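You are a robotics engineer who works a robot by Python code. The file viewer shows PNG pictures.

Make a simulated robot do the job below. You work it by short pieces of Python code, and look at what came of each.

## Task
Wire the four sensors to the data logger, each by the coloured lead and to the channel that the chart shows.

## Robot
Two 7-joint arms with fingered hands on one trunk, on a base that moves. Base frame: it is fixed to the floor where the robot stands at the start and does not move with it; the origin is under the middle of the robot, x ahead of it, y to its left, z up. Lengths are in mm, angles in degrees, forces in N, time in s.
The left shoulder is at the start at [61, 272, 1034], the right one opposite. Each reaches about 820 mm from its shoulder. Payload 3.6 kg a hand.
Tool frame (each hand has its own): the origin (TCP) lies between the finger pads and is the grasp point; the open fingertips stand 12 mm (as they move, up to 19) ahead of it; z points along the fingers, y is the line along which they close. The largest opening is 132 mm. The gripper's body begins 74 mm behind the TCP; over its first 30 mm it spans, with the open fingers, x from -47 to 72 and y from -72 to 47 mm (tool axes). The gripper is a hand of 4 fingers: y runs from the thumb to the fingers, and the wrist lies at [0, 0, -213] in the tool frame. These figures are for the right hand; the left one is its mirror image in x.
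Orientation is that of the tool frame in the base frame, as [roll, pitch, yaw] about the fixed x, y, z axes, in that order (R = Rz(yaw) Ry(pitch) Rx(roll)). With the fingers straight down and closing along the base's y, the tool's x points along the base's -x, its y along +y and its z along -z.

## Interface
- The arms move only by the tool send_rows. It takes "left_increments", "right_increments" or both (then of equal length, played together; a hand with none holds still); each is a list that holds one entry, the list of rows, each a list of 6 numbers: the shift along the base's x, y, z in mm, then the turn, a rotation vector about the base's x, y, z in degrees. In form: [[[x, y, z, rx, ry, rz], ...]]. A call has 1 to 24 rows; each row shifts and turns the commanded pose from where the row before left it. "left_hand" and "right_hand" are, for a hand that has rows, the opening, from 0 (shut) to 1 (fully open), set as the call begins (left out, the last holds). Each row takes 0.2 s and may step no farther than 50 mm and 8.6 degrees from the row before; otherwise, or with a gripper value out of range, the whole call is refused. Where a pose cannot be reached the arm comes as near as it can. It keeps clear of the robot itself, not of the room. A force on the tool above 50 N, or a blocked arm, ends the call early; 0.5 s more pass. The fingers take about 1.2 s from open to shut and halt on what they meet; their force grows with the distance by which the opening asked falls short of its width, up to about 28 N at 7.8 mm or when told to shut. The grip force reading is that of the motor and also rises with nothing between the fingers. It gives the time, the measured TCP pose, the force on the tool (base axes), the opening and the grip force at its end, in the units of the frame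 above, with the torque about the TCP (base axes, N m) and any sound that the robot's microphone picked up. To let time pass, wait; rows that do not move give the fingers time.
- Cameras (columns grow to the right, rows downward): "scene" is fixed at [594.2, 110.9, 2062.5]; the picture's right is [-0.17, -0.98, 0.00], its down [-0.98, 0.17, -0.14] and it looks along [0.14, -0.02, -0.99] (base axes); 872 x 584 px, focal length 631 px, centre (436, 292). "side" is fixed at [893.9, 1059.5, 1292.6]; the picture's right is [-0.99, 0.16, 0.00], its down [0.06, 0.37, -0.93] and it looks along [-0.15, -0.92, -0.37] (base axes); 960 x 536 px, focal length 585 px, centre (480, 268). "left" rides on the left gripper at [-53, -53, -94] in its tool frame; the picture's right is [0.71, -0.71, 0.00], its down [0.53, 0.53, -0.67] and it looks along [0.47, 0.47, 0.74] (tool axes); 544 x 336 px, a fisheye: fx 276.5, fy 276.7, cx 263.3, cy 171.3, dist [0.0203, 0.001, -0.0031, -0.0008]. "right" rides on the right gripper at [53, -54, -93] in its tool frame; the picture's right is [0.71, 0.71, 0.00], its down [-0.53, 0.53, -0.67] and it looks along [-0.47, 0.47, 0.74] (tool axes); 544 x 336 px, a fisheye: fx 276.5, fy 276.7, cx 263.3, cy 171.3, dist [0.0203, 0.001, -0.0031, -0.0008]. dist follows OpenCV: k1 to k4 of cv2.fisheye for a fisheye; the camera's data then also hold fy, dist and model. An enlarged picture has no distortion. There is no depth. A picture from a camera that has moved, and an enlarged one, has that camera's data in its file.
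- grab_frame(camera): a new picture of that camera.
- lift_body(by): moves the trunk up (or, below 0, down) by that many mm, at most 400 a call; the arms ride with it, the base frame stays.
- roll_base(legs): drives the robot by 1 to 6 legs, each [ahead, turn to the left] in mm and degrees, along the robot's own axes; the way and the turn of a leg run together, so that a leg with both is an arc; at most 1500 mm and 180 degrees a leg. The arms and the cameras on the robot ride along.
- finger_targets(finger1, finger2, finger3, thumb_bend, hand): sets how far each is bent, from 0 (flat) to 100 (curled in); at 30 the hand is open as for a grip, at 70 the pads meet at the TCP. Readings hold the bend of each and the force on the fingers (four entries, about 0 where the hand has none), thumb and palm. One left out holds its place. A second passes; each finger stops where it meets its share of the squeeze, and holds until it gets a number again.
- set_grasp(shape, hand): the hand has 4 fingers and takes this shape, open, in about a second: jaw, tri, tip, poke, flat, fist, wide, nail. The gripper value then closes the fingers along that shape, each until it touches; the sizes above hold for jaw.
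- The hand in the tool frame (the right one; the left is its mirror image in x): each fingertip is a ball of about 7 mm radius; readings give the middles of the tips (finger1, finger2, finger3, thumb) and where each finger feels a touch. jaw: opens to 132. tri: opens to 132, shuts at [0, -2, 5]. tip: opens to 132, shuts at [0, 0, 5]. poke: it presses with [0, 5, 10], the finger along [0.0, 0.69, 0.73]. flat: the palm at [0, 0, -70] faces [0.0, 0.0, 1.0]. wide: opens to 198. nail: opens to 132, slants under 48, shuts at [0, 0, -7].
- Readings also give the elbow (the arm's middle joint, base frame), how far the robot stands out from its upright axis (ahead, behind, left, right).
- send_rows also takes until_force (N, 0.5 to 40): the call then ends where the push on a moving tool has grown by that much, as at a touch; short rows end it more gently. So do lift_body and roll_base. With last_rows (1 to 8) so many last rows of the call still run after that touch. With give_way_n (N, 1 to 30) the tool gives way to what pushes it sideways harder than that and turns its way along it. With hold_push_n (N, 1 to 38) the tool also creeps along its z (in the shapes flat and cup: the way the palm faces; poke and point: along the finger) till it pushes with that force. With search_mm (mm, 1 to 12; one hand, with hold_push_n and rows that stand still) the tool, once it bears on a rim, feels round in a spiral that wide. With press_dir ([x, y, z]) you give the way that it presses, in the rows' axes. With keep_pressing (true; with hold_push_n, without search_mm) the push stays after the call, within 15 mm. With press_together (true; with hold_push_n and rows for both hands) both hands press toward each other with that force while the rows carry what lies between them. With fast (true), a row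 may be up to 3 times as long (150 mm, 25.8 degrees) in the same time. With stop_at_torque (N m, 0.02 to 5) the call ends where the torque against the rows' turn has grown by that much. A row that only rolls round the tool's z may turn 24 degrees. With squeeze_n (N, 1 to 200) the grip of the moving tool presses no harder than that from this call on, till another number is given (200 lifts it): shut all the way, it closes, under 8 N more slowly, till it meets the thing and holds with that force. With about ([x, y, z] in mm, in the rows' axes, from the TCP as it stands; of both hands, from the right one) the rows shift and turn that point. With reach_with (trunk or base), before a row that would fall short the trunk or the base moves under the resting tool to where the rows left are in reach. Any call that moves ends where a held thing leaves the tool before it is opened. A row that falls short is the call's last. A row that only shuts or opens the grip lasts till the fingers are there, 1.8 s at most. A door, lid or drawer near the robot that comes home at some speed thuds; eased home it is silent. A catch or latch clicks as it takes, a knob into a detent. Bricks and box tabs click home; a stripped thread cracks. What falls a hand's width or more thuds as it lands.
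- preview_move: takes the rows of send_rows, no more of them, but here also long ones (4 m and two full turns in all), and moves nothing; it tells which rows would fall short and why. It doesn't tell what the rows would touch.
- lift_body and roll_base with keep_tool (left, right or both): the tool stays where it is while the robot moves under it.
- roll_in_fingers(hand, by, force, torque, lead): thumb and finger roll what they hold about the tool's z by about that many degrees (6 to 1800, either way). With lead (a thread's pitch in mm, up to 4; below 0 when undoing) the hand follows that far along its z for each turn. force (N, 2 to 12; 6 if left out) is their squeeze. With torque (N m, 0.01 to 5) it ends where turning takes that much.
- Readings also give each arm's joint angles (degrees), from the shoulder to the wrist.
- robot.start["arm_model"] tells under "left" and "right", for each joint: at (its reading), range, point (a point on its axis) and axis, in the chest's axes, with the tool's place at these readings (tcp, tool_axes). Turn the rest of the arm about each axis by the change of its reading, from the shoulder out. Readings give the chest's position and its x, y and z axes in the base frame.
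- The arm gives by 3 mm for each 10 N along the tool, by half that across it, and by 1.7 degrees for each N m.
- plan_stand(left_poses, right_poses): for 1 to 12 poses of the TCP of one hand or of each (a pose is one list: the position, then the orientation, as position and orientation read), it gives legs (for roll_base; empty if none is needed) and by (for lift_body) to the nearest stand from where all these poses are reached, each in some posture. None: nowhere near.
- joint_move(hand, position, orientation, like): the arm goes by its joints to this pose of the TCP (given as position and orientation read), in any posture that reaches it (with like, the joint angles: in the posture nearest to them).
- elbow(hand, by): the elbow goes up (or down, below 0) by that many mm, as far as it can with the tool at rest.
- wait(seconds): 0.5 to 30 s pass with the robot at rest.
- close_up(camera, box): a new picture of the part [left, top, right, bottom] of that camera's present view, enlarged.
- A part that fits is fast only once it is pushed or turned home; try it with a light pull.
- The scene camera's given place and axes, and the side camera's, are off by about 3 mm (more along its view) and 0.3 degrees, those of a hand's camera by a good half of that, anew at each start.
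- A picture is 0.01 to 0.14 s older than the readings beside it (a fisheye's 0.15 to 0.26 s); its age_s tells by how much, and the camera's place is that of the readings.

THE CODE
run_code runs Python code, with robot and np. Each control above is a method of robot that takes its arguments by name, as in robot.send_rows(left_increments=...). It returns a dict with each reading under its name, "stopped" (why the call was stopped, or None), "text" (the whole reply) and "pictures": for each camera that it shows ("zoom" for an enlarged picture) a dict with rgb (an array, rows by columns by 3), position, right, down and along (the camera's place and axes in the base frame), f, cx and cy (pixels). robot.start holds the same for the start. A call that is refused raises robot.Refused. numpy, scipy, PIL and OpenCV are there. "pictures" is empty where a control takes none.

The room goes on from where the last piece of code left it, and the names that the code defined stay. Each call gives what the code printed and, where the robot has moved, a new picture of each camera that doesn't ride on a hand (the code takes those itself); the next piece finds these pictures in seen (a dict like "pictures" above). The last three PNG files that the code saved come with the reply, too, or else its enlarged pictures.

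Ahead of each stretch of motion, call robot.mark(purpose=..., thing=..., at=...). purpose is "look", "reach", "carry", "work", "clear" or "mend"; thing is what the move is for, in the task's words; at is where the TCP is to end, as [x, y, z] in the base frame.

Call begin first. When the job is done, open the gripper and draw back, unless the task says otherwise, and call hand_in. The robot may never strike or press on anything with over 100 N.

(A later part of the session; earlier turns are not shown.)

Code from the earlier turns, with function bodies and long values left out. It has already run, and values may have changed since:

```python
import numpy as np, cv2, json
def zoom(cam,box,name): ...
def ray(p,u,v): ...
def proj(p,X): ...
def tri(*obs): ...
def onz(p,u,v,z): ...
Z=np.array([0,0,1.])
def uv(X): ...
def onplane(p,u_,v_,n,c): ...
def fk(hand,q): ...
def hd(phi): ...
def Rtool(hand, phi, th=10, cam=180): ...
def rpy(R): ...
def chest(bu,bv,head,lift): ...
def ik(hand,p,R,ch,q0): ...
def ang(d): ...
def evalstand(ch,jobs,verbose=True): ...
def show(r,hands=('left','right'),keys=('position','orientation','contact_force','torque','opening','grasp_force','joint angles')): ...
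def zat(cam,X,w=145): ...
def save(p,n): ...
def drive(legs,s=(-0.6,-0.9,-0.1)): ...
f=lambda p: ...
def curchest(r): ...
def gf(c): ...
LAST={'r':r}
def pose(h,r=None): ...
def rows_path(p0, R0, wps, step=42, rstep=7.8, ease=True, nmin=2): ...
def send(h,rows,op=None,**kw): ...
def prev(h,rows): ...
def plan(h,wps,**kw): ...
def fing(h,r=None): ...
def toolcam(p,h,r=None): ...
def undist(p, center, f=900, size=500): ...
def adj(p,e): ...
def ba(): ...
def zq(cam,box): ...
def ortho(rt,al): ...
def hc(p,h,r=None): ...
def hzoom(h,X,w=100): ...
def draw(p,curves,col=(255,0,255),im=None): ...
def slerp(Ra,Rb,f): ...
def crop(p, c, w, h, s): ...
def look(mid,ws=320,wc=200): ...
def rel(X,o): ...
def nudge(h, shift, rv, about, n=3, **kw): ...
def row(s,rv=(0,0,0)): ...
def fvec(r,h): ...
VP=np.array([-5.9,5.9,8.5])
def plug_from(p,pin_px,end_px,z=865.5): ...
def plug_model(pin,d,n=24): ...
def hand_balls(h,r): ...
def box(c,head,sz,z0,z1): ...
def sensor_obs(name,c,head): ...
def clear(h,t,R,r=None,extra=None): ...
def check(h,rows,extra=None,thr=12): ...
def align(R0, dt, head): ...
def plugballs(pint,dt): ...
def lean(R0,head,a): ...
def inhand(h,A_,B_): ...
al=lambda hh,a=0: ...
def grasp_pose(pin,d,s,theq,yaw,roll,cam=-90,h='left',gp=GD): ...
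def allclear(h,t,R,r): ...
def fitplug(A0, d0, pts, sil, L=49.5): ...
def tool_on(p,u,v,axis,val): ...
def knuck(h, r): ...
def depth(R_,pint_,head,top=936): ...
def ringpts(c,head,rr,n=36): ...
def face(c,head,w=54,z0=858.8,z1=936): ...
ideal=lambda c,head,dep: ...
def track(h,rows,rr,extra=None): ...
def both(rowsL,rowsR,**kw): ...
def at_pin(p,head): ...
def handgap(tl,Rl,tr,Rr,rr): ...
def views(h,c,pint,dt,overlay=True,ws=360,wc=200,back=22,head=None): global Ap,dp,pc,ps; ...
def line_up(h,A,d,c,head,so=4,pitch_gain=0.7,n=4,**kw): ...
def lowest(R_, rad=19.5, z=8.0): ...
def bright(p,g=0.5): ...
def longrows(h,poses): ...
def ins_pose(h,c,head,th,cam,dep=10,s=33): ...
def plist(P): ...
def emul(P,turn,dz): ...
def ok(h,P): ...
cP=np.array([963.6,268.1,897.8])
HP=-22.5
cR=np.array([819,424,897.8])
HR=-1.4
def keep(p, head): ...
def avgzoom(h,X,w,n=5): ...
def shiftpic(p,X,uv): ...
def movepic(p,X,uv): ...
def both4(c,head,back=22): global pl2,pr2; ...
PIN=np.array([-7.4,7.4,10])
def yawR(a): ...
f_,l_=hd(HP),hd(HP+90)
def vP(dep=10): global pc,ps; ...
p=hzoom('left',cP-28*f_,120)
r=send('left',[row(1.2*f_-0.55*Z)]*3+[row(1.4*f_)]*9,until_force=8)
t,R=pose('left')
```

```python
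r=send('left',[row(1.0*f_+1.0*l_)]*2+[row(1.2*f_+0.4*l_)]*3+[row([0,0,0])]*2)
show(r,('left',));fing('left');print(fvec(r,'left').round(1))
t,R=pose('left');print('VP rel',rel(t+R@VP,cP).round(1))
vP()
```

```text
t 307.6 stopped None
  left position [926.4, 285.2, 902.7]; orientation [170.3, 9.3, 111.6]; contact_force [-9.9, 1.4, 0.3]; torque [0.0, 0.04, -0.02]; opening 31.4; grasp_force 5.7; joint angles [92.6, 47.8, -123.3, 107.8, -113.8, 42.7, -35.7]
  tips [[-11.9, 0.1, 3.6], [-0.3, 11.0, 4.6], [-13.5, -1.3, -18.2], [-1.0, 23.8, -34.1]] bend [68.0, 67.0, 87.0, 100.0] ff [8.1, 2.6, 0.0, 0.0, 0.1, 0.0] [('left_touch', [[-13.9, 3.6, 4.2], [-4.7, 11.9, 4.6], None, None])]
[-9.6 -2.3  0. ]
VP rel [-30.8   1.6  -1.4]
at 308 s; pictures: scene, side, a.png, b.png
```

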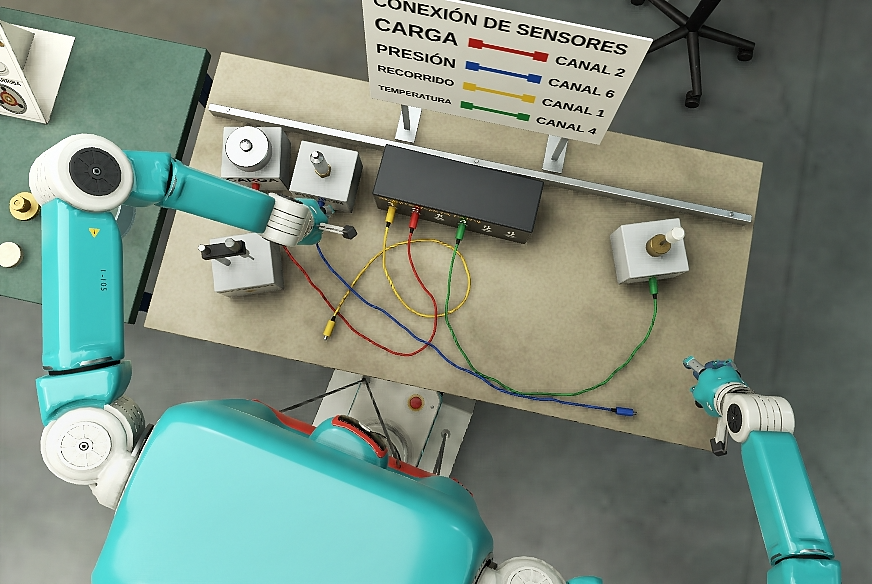

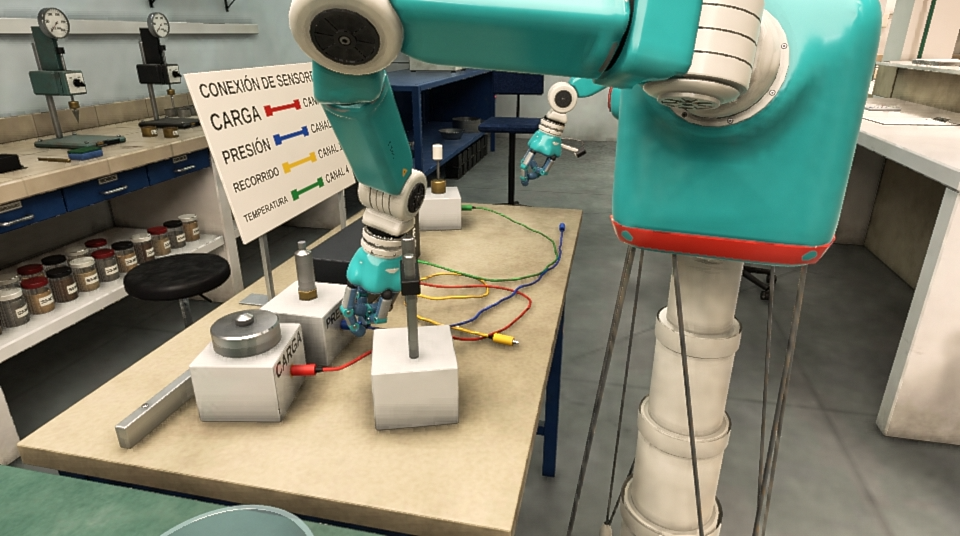

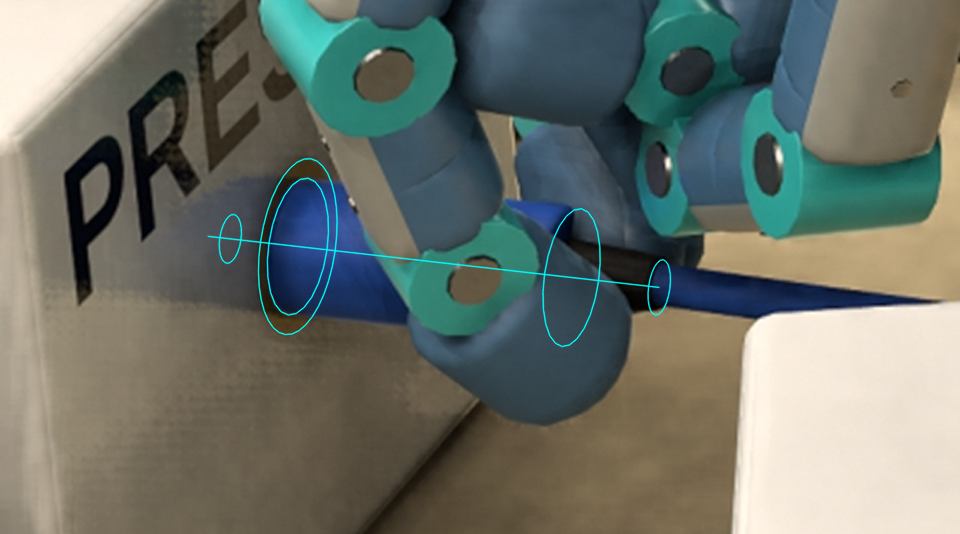

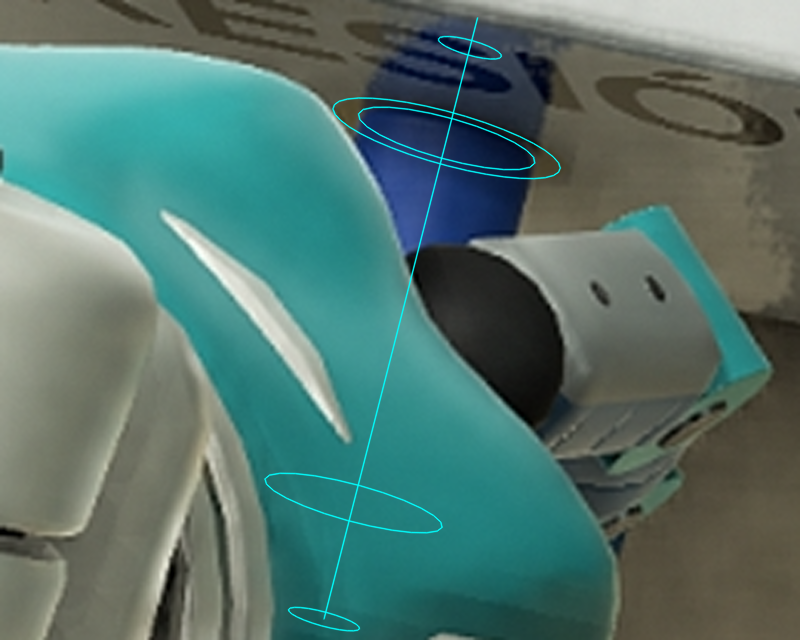

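```python
robot.mark(purpose='clear',thing='blue plug in PRESIÓN',at=(pose('left')[0]-10*f_).round(0).tolist())
r=send('left',[row(-3*f_-0.9*l_),row(-4*f_-0.9*l_),row(-4*f_-0.2*l_),row(-2.5*f_)]);print(r['stopped'],fvec(r,'left').round(1))
r=robot.finger_targets(finger1=59,finger2=59,hand='left');LAST['r']=r;fing('left');print(fvec(r,'left').round(1))
t,R=pose('left');print('VP rel',rel(t+R@VP,cP).round(1))
vP()
print([j['range'] for j in robot.start['arm_model']['left']['joints']] if 'joints' in robot.start['arm_model']['left'] else robot.start['arm_model']['left'])
X=np.array([725,292,865.5]);zy=zat('scene',X,110);zys=zat('side',X,90);save(zys,'c')
```

```text
None [ 1.8  0.2 -0.5]
  tips [[-24.7, -0.2, 4.6], [0.6, 24.6, 5.8], [-12.2, 0.5, -16.5], [-1.0, 23.8, -34.1]] bend [59.0, 59.0, 86.0, 100.0] ff [0.0, 0.0, 0.0, 0.0, 0.0, 0.0] []
[ 0.2  0.1 -0.2]
VP rel [-39.1  -0.1  -2.9]
{'at': [137.06, 38.39, -105.5, 34.32, -49.57, 115.24, -65.27], 'range': [[-66.0, 170.0], [-23.0, 147.0], [-147.0, 147.0], [2.0, 144.0], [-164.0, 164.0], [-115.0, 115.0], [-172.0, 172.0]], 'point': [[18.8, 214.6, 1.4], [32.5, 272.3, 34.7], [91.8, 285.8, 105.8], [243.0, 291.5, 266.0], [313.8, 280.3, 330.8], [464.2, 206.4, 432.1], [470.5, 206.3, 377.5]], 'axis': [[0.0003, -0.9553, -0.2955], [-0.7327, -0.2013, 0.65], [-0.6343, -0.1438, -0.7596], [0.6403, 0.4529, -0.6204], [-0.7682, 0.3774, -0.5173], [0.4151, 0.9086, 0.0464], [-0.1134, 0.0011, 0.9936]], 'slides': [False, False, False, False, False, False, False], 'tcp': [488.4, 206.2, 220.6], 'tool_axes': [[-0.9936, -0.0006, -0.1134], [-0.0005, 1.0, -0.0011], [0.1134, -0.0011, -0.9936]]}
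at 310 s; pictures: scene, side, a.png, b.png, c.png
```

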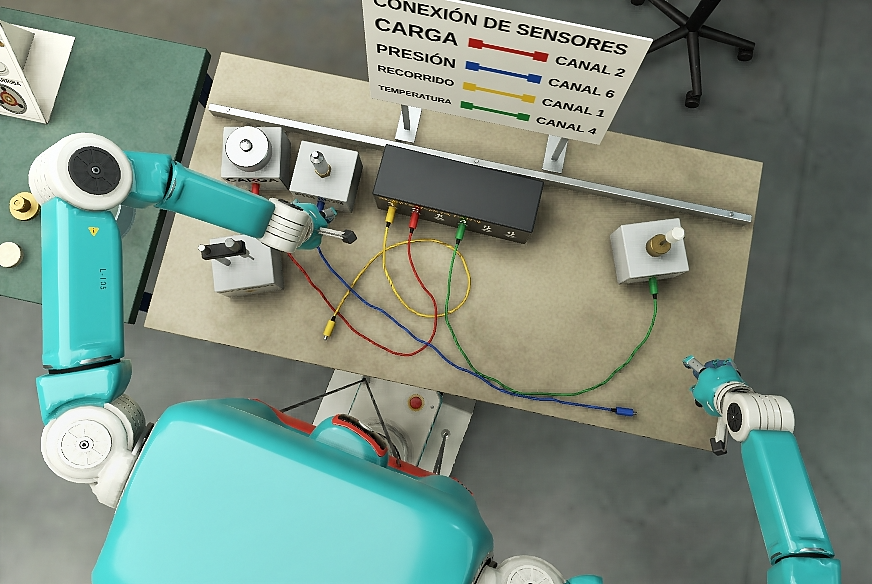

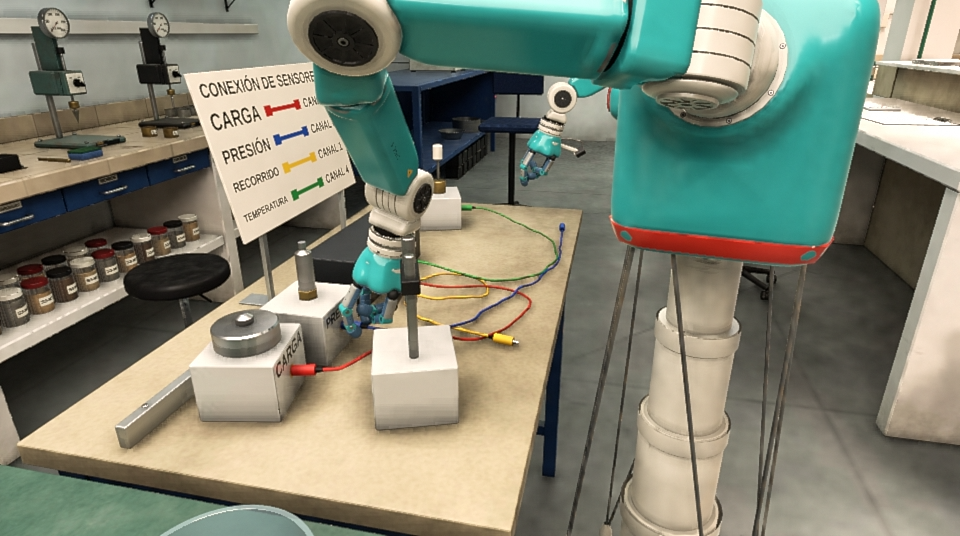

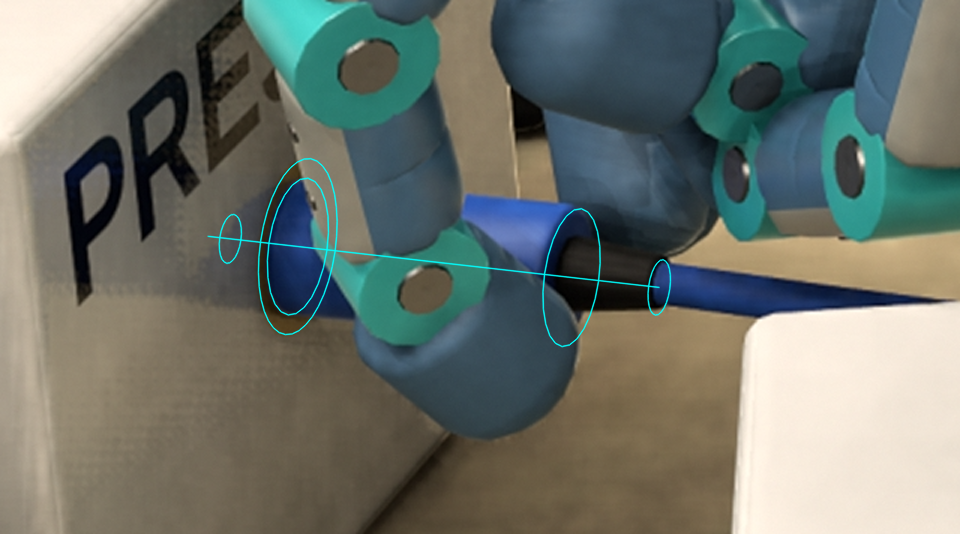

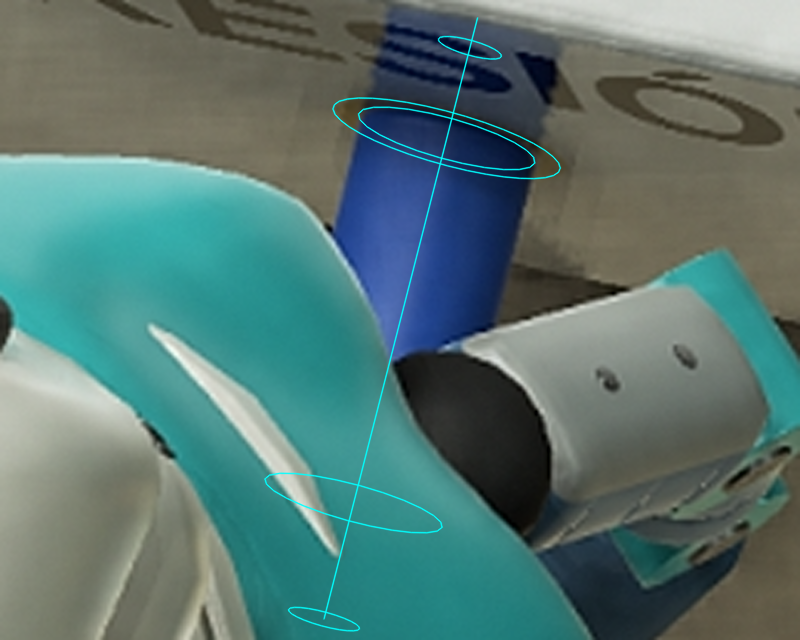

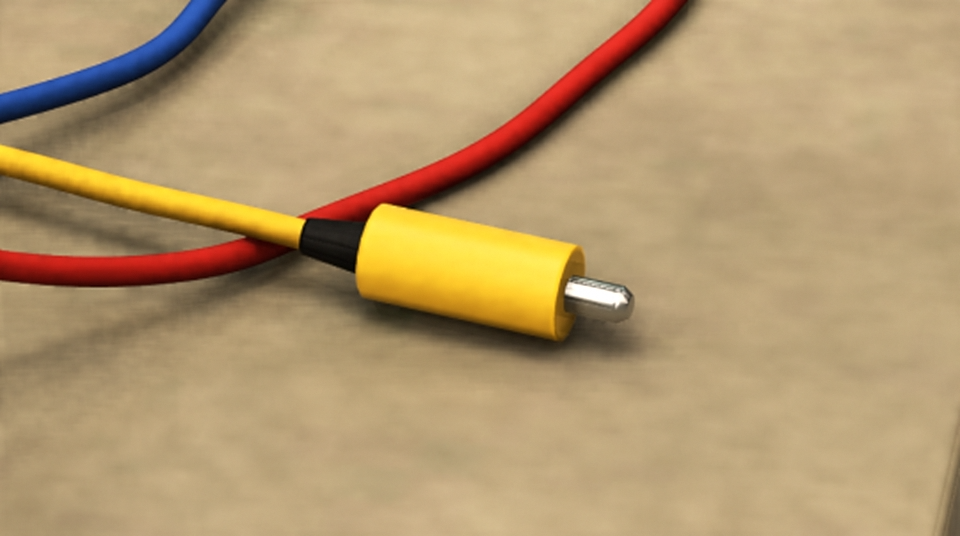

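```python
yl,dy=fitplug(np.array([703,301,865.5]),hd(150),[(zy,391,381,0),(zy,468,189,49.5),(zys,635,305,0),(zys,570,293,10),(zys,302,233,49.5)],[])
phy=ang(dy);fy,ly=hd(phy),hd(phy+90)
for uv in [(490,165),(540,210),(600,290),(680,345)]:
    X=onz(zy,*uv,861.5)-yl;print('red s,l',(-X@fy).round(1),(X@ly).round(1))
Ry=Rtool('left',phy,14,-90);ty=yl-33*fy-Ry@PIN;ty[2]=870;print(ty.round(1))
t,R=pose('left')
W=[(t-12*f_+35*Z,R),(np.array([830,290,950.]),Rtool('left',30,12,-90)),(np.array([770,285,930.]),Rtool('left',90,12,-90)),(ty+[0,0,25],Ry),(ty,Ry)]
print(ok('left',W))
W2=W+[(ty+[0,10,40],Rtool('left',phy-10,14,-90)),(np.array([715,360,915.]),Rtool('left',90,14,-90)),(np.array([735,415,910.]),Rtool('left',35,14,-90)),ins_pose('left',cR,HR,14,-90,dep=-15),ins_pose('left',cR,HR,14,-90,dep=50)]
print(prev('left',longrows('left',W2))[:700])
```

```text
pin [705.7 305.9 865.2] heading 149.3 pitch -2.0 res [-0.  -0.1 -0.   0.2  0.   0.   0.   0.1 -0.1  0.3 -0.2  0.2 -0.5  0.1 -0.1]
red s,l 56.8 1.9
red s,l 51.0 17.3
red s,l 38.2 38.1
red s,l 32.7 61.0
[744.9 282.6 870. ]
OK
left hand would fall short: row 9 (row 9: joint 3, 4 at its end (1 is at the shoulder); short by 23.0 mm and 33.0 degrees; another posture of the arm reaches the last pose; with reach_with the robot looks for a place from which the rows are in reach)
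left fingertips at the last pose, as now bent (base frame): [[842.0, 406.0, 905.0], [842.0, 441.0, 905.0], [828.0, 415.0, 925.0], [832.0, 440.0, 943.0]]
at 310 s; pictures: scene, side
```

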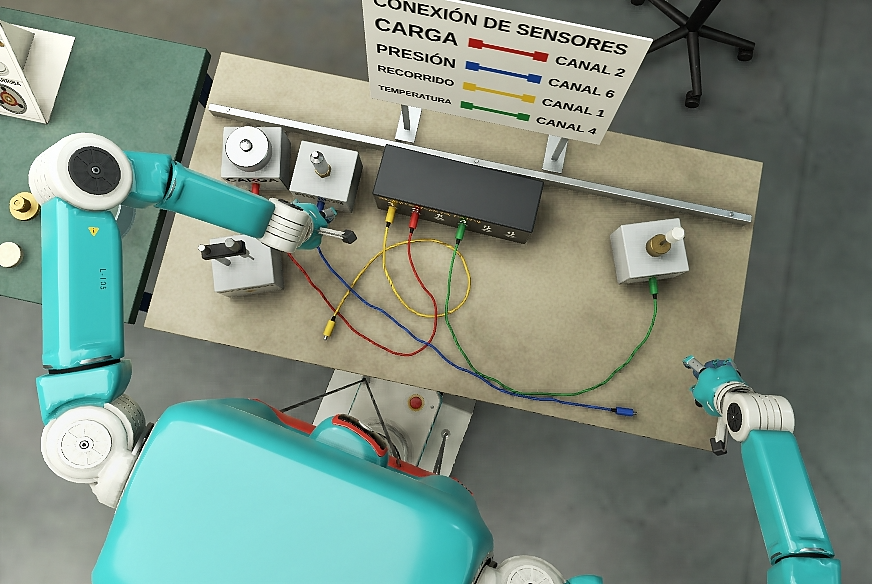

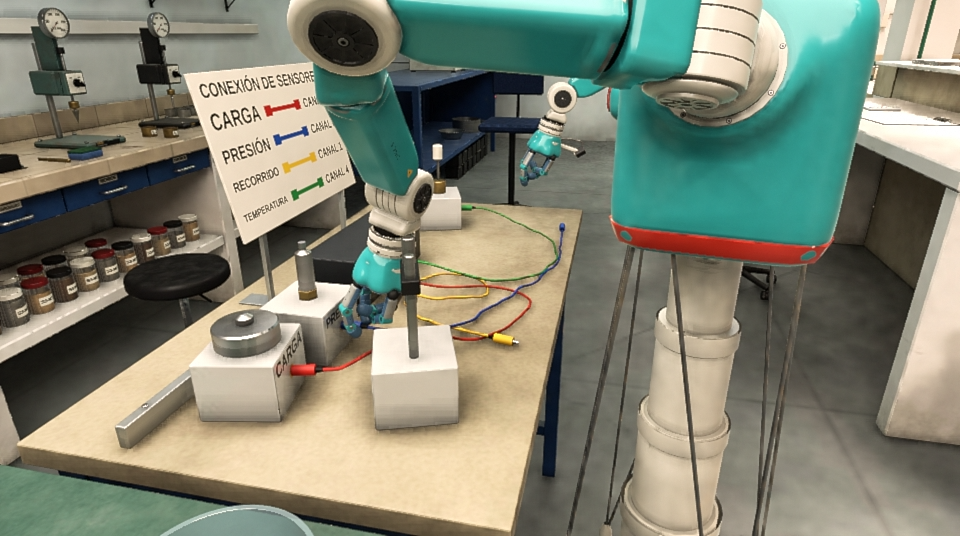

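```python
t,R=pose('left');fr,lr=hd(HR),hd(HR+90)
def pushpose(dx,th=30,zz=874,hdg=None):
    Rp=Rtool('left',HR if hdg is None else hdg,th,-90);return (np.array([cR[0],cR[1],zz])+(dx-33)*fr,Rp)
W0=[(t-12*f_+35*Z,R),(np.array([800,300,935.]),Rtool('left',-10,20,-90))]
for th in (25,30,35):
    print(th,ok('left',W0+[(pushpose(-22,th,895)[0]-50*lr,pushpose(0,th)[1]),pushpose(-12,th),pushpose(50,th)]))
for dx in (20,27,35):
    c_=cR+dx*fr
    W2=W+[(ty+[0,10,40],Rtool('left',phy-10,14,-90)),(np.array([725,350,915.]),Rtool('left',90,14,-90)),(np.array([765,405,905.]),Rtool('left',35,14,-90)),ins_pose('left',c_,HR,14,-90,dep=-15),ins_pose('left',c_,HR,14,-90,dep=25)]
    print(dx,ok('left',W2))
print(LAST['r']['chest position'],LAST['r']['trunk travel left (down, up)'])
```

```text
25 OK
30 OK
35 OK
20 left hand would fall short: row 9 (row 9: joint 3, 4 at its end (1 is at the shoulder); short by 3.0 mm and 3.0 degrees; another posture of the arm re
27 OK
35 OK
[423.7, 310.2, 1267.6] [-545.0, 131.0]
at 310 s; pictures: scene, side
```

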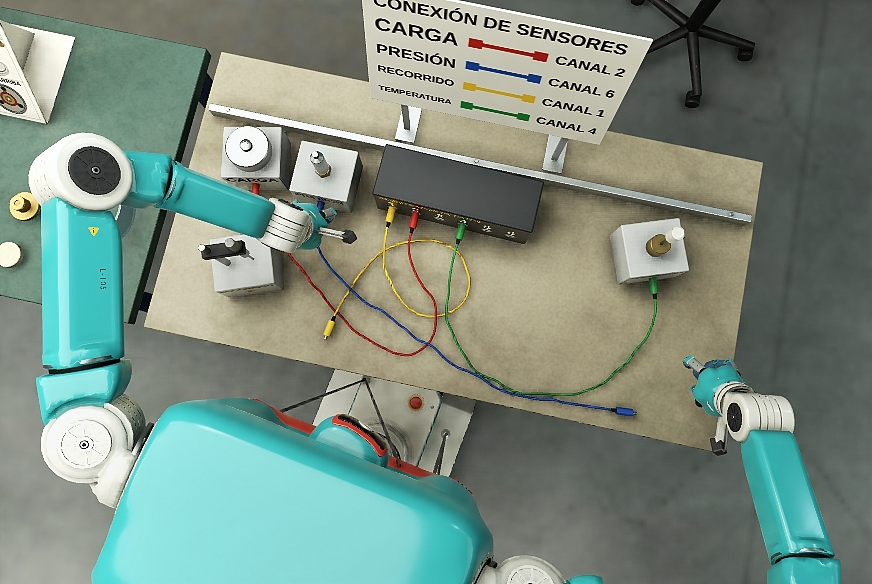

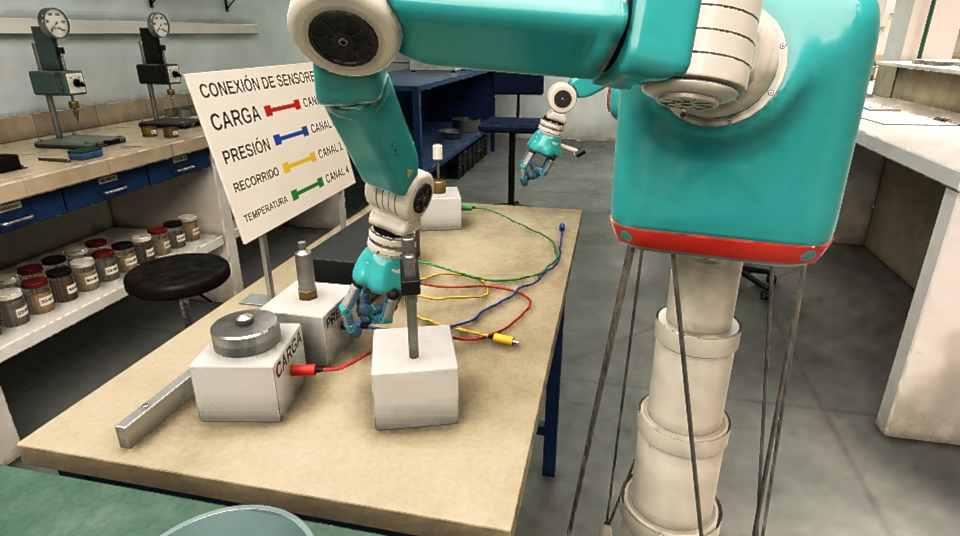

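```python
t,R=pose('left')
pp,Rp=pushpose(-9,30,873)
wps=[(t-10*f_+28*Z,R),(np.array([840,292,945.]),Rtool('left',-15,17,-90)),(np.array([772,335,922.]),Rtool('left',-5,24,-90)),(np.array([765,402,888.]),Rtool('left',HR,29,-90)),(pp,Rp)]
rows=plan('left',wps,step=32,rstep=6);tx=prev('left',rows);print(len(rows),tx[:200]);track('left',rows,LAST['r'])
P,rad=hand_balls('left',LAST['r']);Wd=pp+P@Rp.T;print('lowest',(Wd[:,2]-rad).min().round(1));i=np.argsort(-(Wd@fr+rad))[:6];print(np.c_[(Wd[i]-cR)@fr+rad[i],(Wd[i]-cR)@lr,Wd[i,2]].round(1))
```

```text
11 every row is in reach
left fingertips at the last pose, as now bent (base frame): [[795.0, 407.0, 878.0], [795.0, 442.0, 878.0], [776.0, 416.0, 893.0], [775.0, 442.0, 912.0]]
[916. 288. 910.] {'pres': 14.8}
[775. 333. 923.] {'rec': 9.9}
[770. 344. 918.] {'rec': 12.0}
[768. 357. 911.] {'rec': 14.7}
[774. 421. 876.] {'rec': 12.8}
[777. 425. 873.] {'rec': 10.0}
lowest 867.5
[[-10.3 -28.3 890.2]
 [-10.3 -28.3 890.2]
 [-10.3  28.3 890.2]
 [-10.3  28.3 890.2]
 [-12.   24.8 885.6]
 [-12.1 -24.7 886. ]]
at 310 s; pictures: scene, side
```

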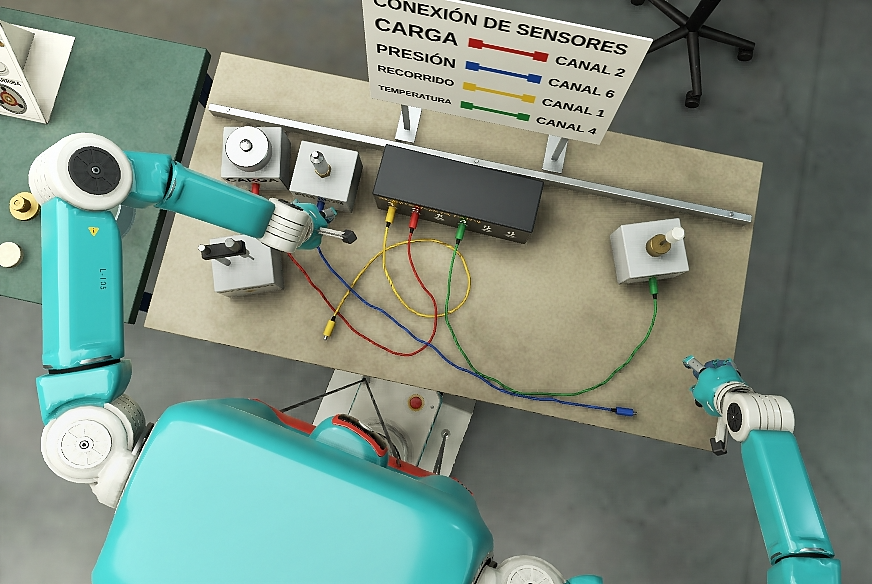

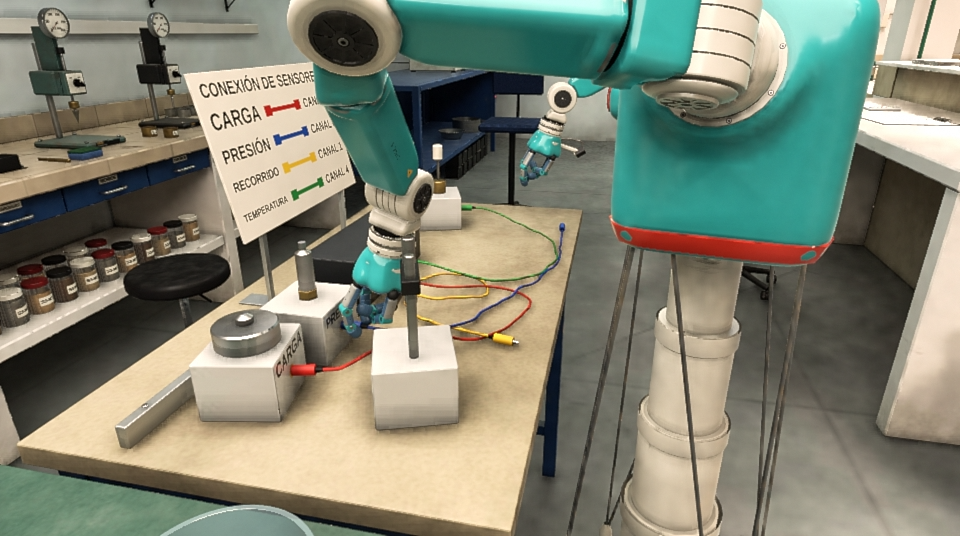

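```python
pp,Rp=pushpose(-10,30,872)
wps=[(t-8*f_+28*Z,R),(np.array([835,288,948.]),Rtool('left',-15,17,-90)),(np.array([764,330,925.]),Rtool('left',-5,24,-90)),(np.array([760,402,888.]),Rtool('left',HR,29,-90)),(pp,Rp)]
rows=plan('left',wps,step=28,rstep=6);tx=prev('left',rows);print(len(rows),tx[:200]);track('left',rows,LAST['r'])
assert tx.startswith('every')
robot.mark(purpose='reach',thing='RECORRIDO sensor, to slide it back toward its place',at=pp.round(0).tolist())
r=send('left',rows);show(r,('left',))
z=zat('side',np.array([870,420,890.]),260);save(z,'a')
zc=zat('scene',np.array([950,380,890.]),170);save(zc,'b')
zs=zat('side',cP-20*f_,100);save(draw(zs,ideal(cP,HP,10),(0,255,255)),'c')
```

```text
13 every row is in reach
left fingertips at the last pose, as now bent (base frame): [[794.0, 407.0, 877.0], [794.0, 442.0, 877.0], [775.0, 416.0, 892.0], [774.0, 442.0, 911.0]]
[917. 288. 909.] {'pres': 14.1}
[773. 422. 874.] {'rec': 14.0}
[776. 425. 872.] {'rec': 11.0}
t 313.1 stopped None
  left position [775.4, 425.5, 872.6]; orientation [157.9, 20.4, 129.8]; contact_force [0.3, -0.4, 0.1]; torque [0.01, -0.03, 0.01]; opening 37.7; grasp_force 0.0; joint angles [75.6, 38.0, -135.5, 140.7, -158.8, 90.3, 35.5]
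at 313 s; pictures: scene, side, a.png, b.png, c.png
```

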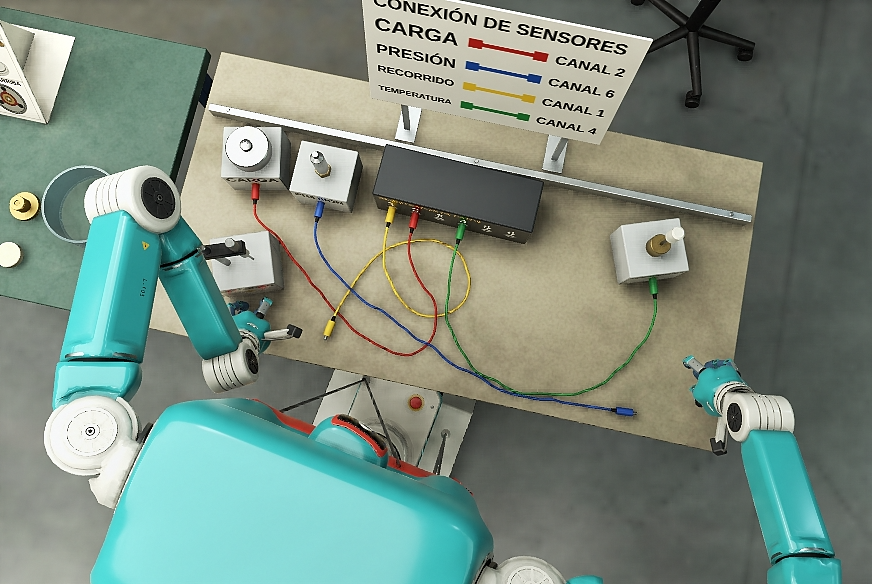

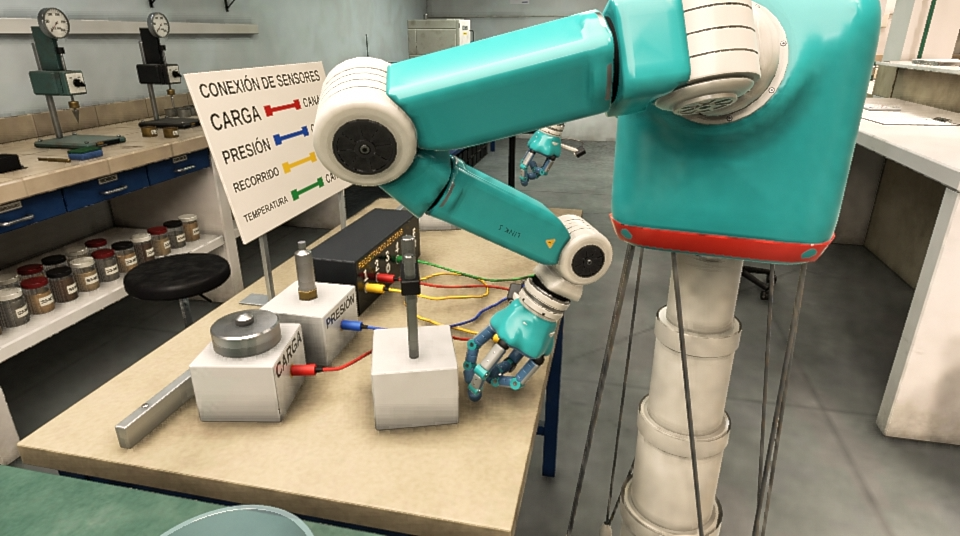

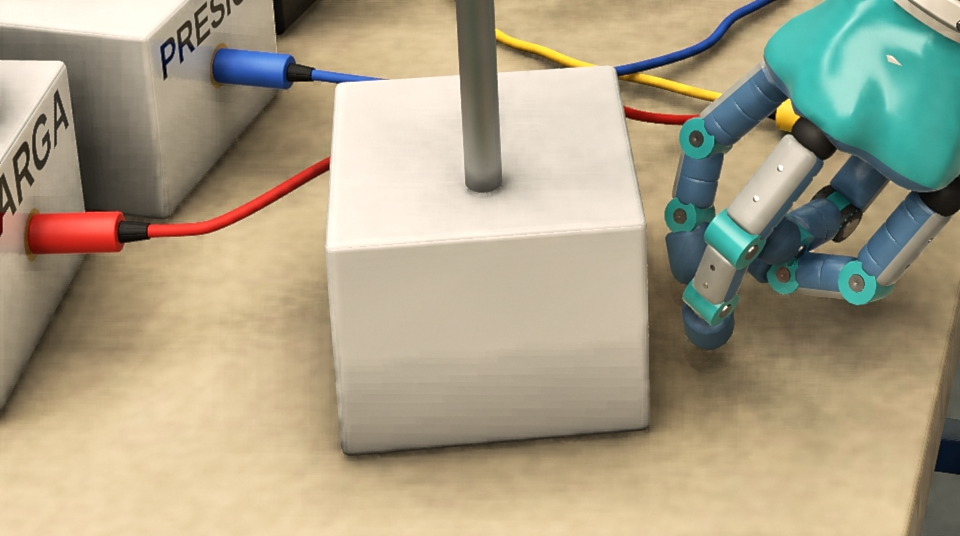

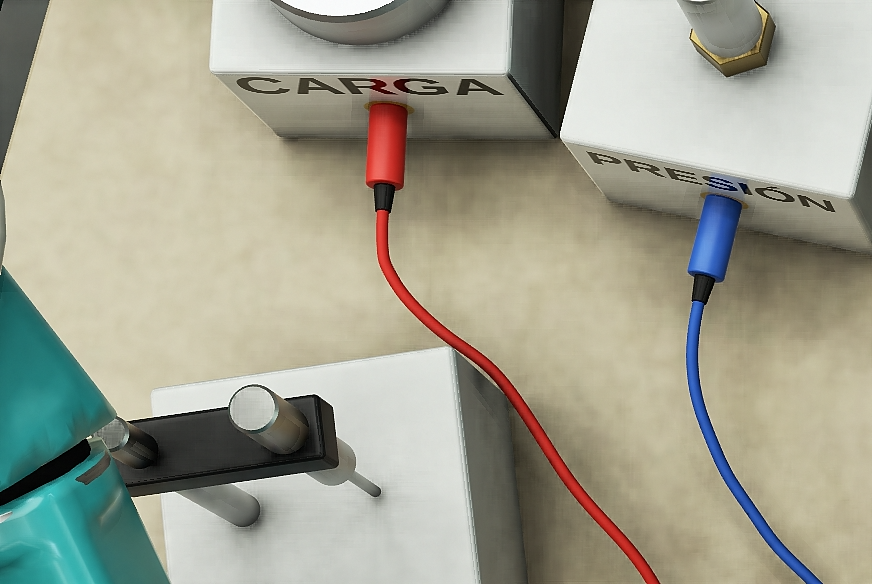

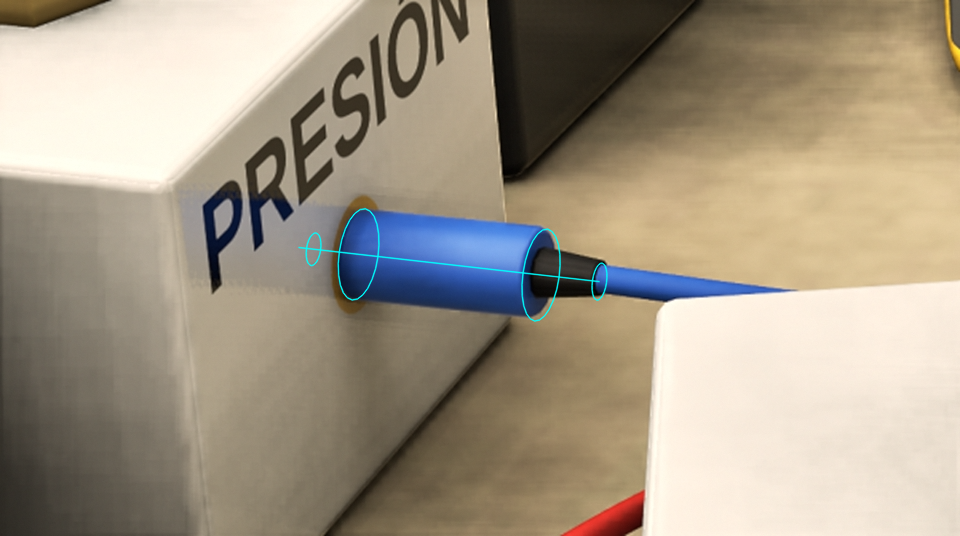

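```python
r=LAST['r'];E=np.array(r['left_elbow']);t,R=pose('left');Wr=t-213*R[:,2];print(E,Wr.round(0))
for Q in ([868,447,1068],[867,400,1073]):
    Q=np.array(Q);s=np.clip((Q-E)@(Wr-E)/np.sum((Wr-E)**2),0,1);print('axis dist',np.linalg.norm(E+s*(Wr-E)-Q).round(0))
f_,l_=fr,lr
robot.mark(purpose='work',thing='slide RECORRIDO sensor back toward its place',at=(t+38*fr).round(0).tolist())
r=send('left',[row(2.5*fr)]*8,until_force=4);show(r,('left',));fing('left');print(fvec(r,'left').round(1))
tc=pose('left')[0]
z=zat('side',np.array([870,420,890.]),260);save(z,'a')
```

```text
[ 901.5  481.1 1220.5] [ 670.  427. 1058.]
axis dist 106.0
axis dist 117.0
t 315.4 stopped stopped in row 8 (left hand): the force on the tool changed by as much as was asked; the commanded pose now lies on the row's line, as far along as the tool got
  left position [791.8, 425.1, 872.8]; orientation [157.8, 20.4, 129.5]; contact_force [-0.7, 0.1, -0.4]; torque [0.01, -0.01, 0.01]; opening 38.3; grasp_force 0.5; joint angles [78.2, 40.0, -136.6, 140.0, -158.9, 86.7, 34.2]
  tips [[-26.4, -0.3, 6.0], [0.2, 25.6, 6.9], [-12.9, -0.3, -16.8], [-1.0, 23.8, -34.1]] bend [58.0, 58.0, 87.0, 100.0] ff [0.8, 0.4, 0.1, 0.0, 0.1, 0.0] [('left_touch', [[-42.9, 4.8, -4.3], [-5.4, 43.1, -3.1], None, None])]
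[-0.7  0.1 -0.4]
at 315 s; pictures: scene, side, a.png
```

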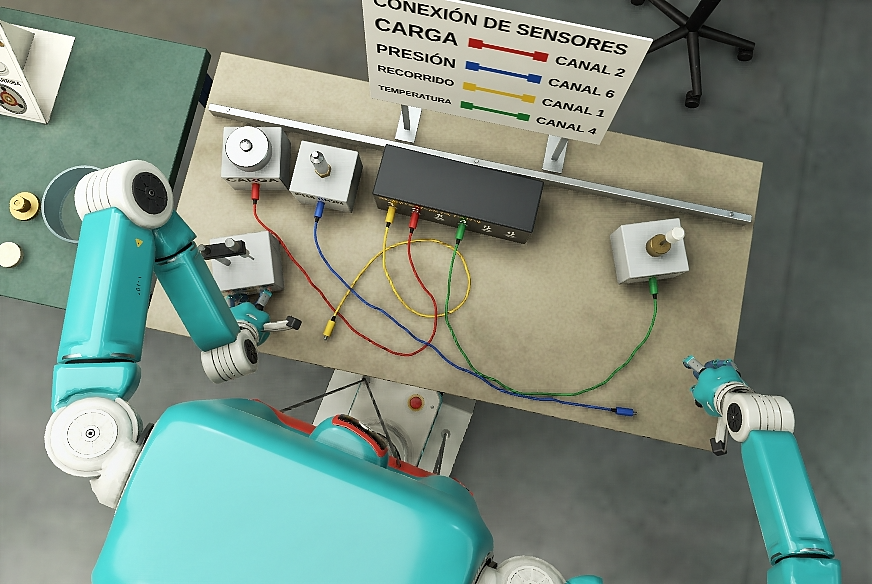

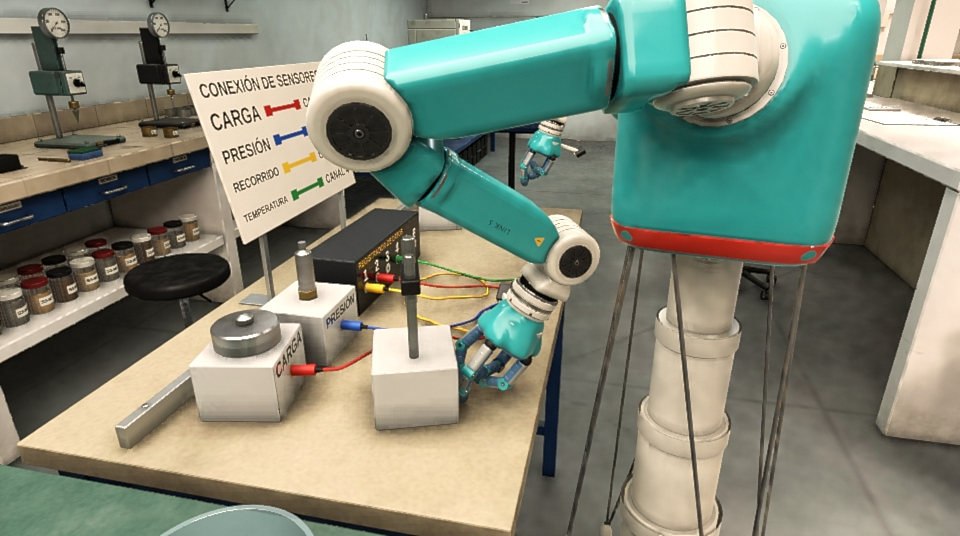

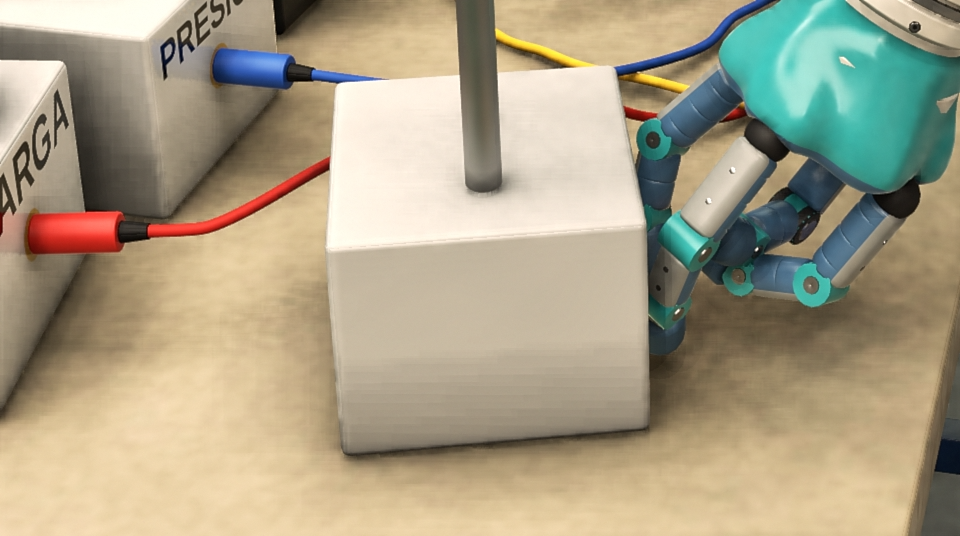

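```python
r=send('left',[row(2*fr)]+[row(3*fr)]*12+[row(1.5*fr)],until_force=30);show(r,('left',));fing('left');print(fvec(r,'left').round(1), 'moved',rel(pose('left')[0],tc).round(1))
z=zat('side',np.array([870,420,890.]),260);save(z,'a')
zc=zat('scene',np.array([950,380,890.]),170);save(zc,'b')
```

```text
t 316.2 stopped stopped in row 2 (left hand): the held thing left the tool; the commanded pose is now the measured one
  left position [791.8, 424.6, 872.5]; orientation [157.9, 20.4, 129.4]; contact_force [0.2, -0.7, 0.6]; torque [-0.02, -0.02, 0.0]; opening 38.3; grasp_force 0.7; joint angles [78.2, 40.0, -136.5, 139.9, -158.8, 86.6, 34.0]
  tips [[-24.5, 0.1, 6.3], [0.1, 25.4, 5.8], [-12.1, 0.4, -17.4], [-1.0, 23.8, -34.1]] bend [59.0, 59.0, 87.0, 100.0] ff [0.6, 0.2, 0.0, 0.0, 0.1, 0.0] [('left_touch', [[-43.4, 4.8, -3.9], None, None, None])]
[ 0.2 -0.7  0.6] moved [ 0.  -0.5 -0.3]
at 316 s; pictures: scene, side, a.png, b.png
```

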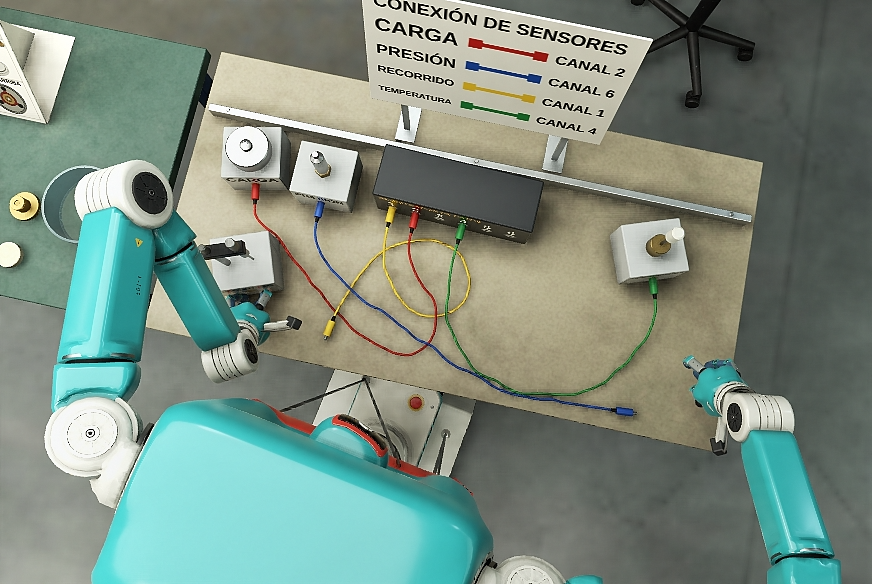

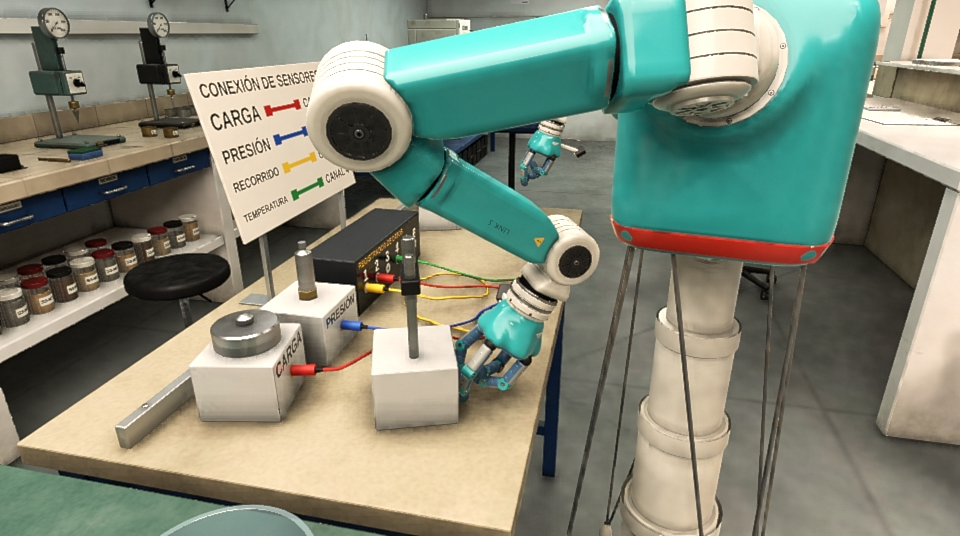

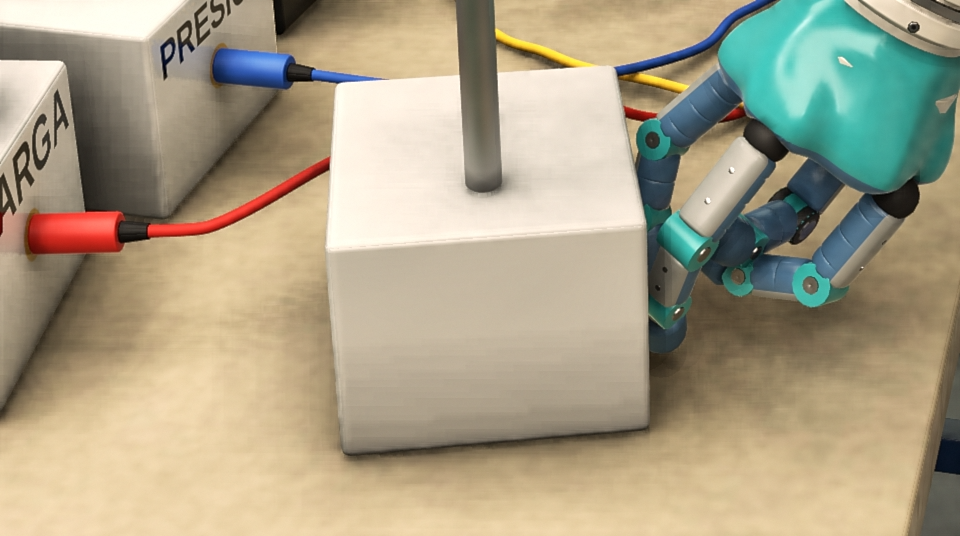

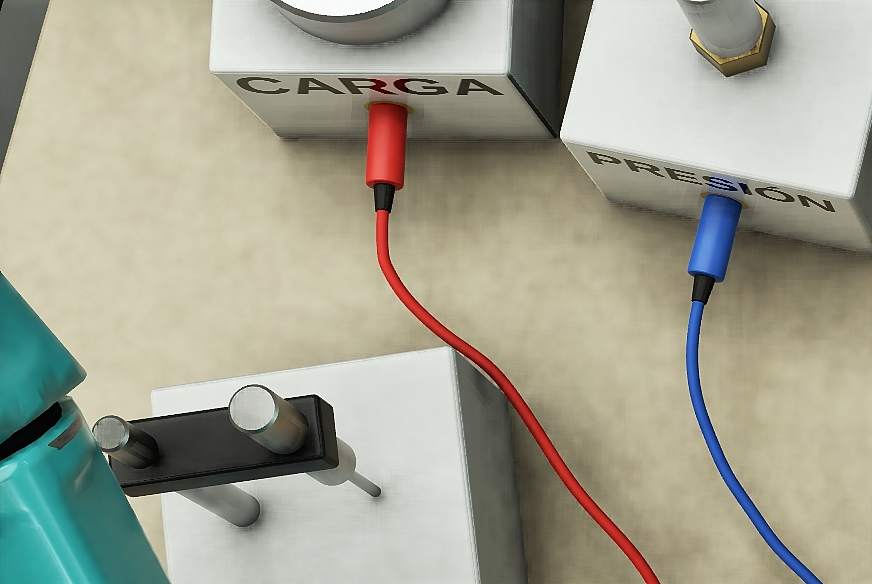

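```python
r=send('left',[row(3*fr)]*13+[row(1.5*fr)],until_force=30);show(r,('left',));fing('left');print(fvec(r,'left').round(1), 'moved',rel(pose('left')[0],tc).round(1))
z=zat('side',np.array([870,420,890.]),260);save(z,'a')
zc=zat('scene',np.array([950,380,890.]),170);save(zc,'b')
```

```text
t 319.5 stopped None
  left position [822.0, 424.0, 872.9]; orientation [158.3, 20.5, 129.2]; contact_force [-19.1, 1.0, 1.4]; torque [-0.27, -0.37, -0.15]; opening 35.8; grasp_force 10.3; joint angles [77.0, 49.0, -132.7, 137.4, -160.4, 81.1, 23.9]
  tips [[-21.1, 0.0, 4.6], [0.3, 22.1, 4.5], [-12.5, 0.2, -17.2], [-1.0, 23.8, -34.1]] bend [61.0, 61.0, 87.0, 100.0] ff [12.9, 6.8, 0.1, 0.0, 0.1, 0.0] [('left_touch', [[-39.2, 5.0, -3.5], [-3.9, 40.2, -4.8], None, None])]
[-19.1   0.5   1.4] moved [30.2 -0.4  0.1]
at 319 s; pictures: scene, side, a.png, b.png
```

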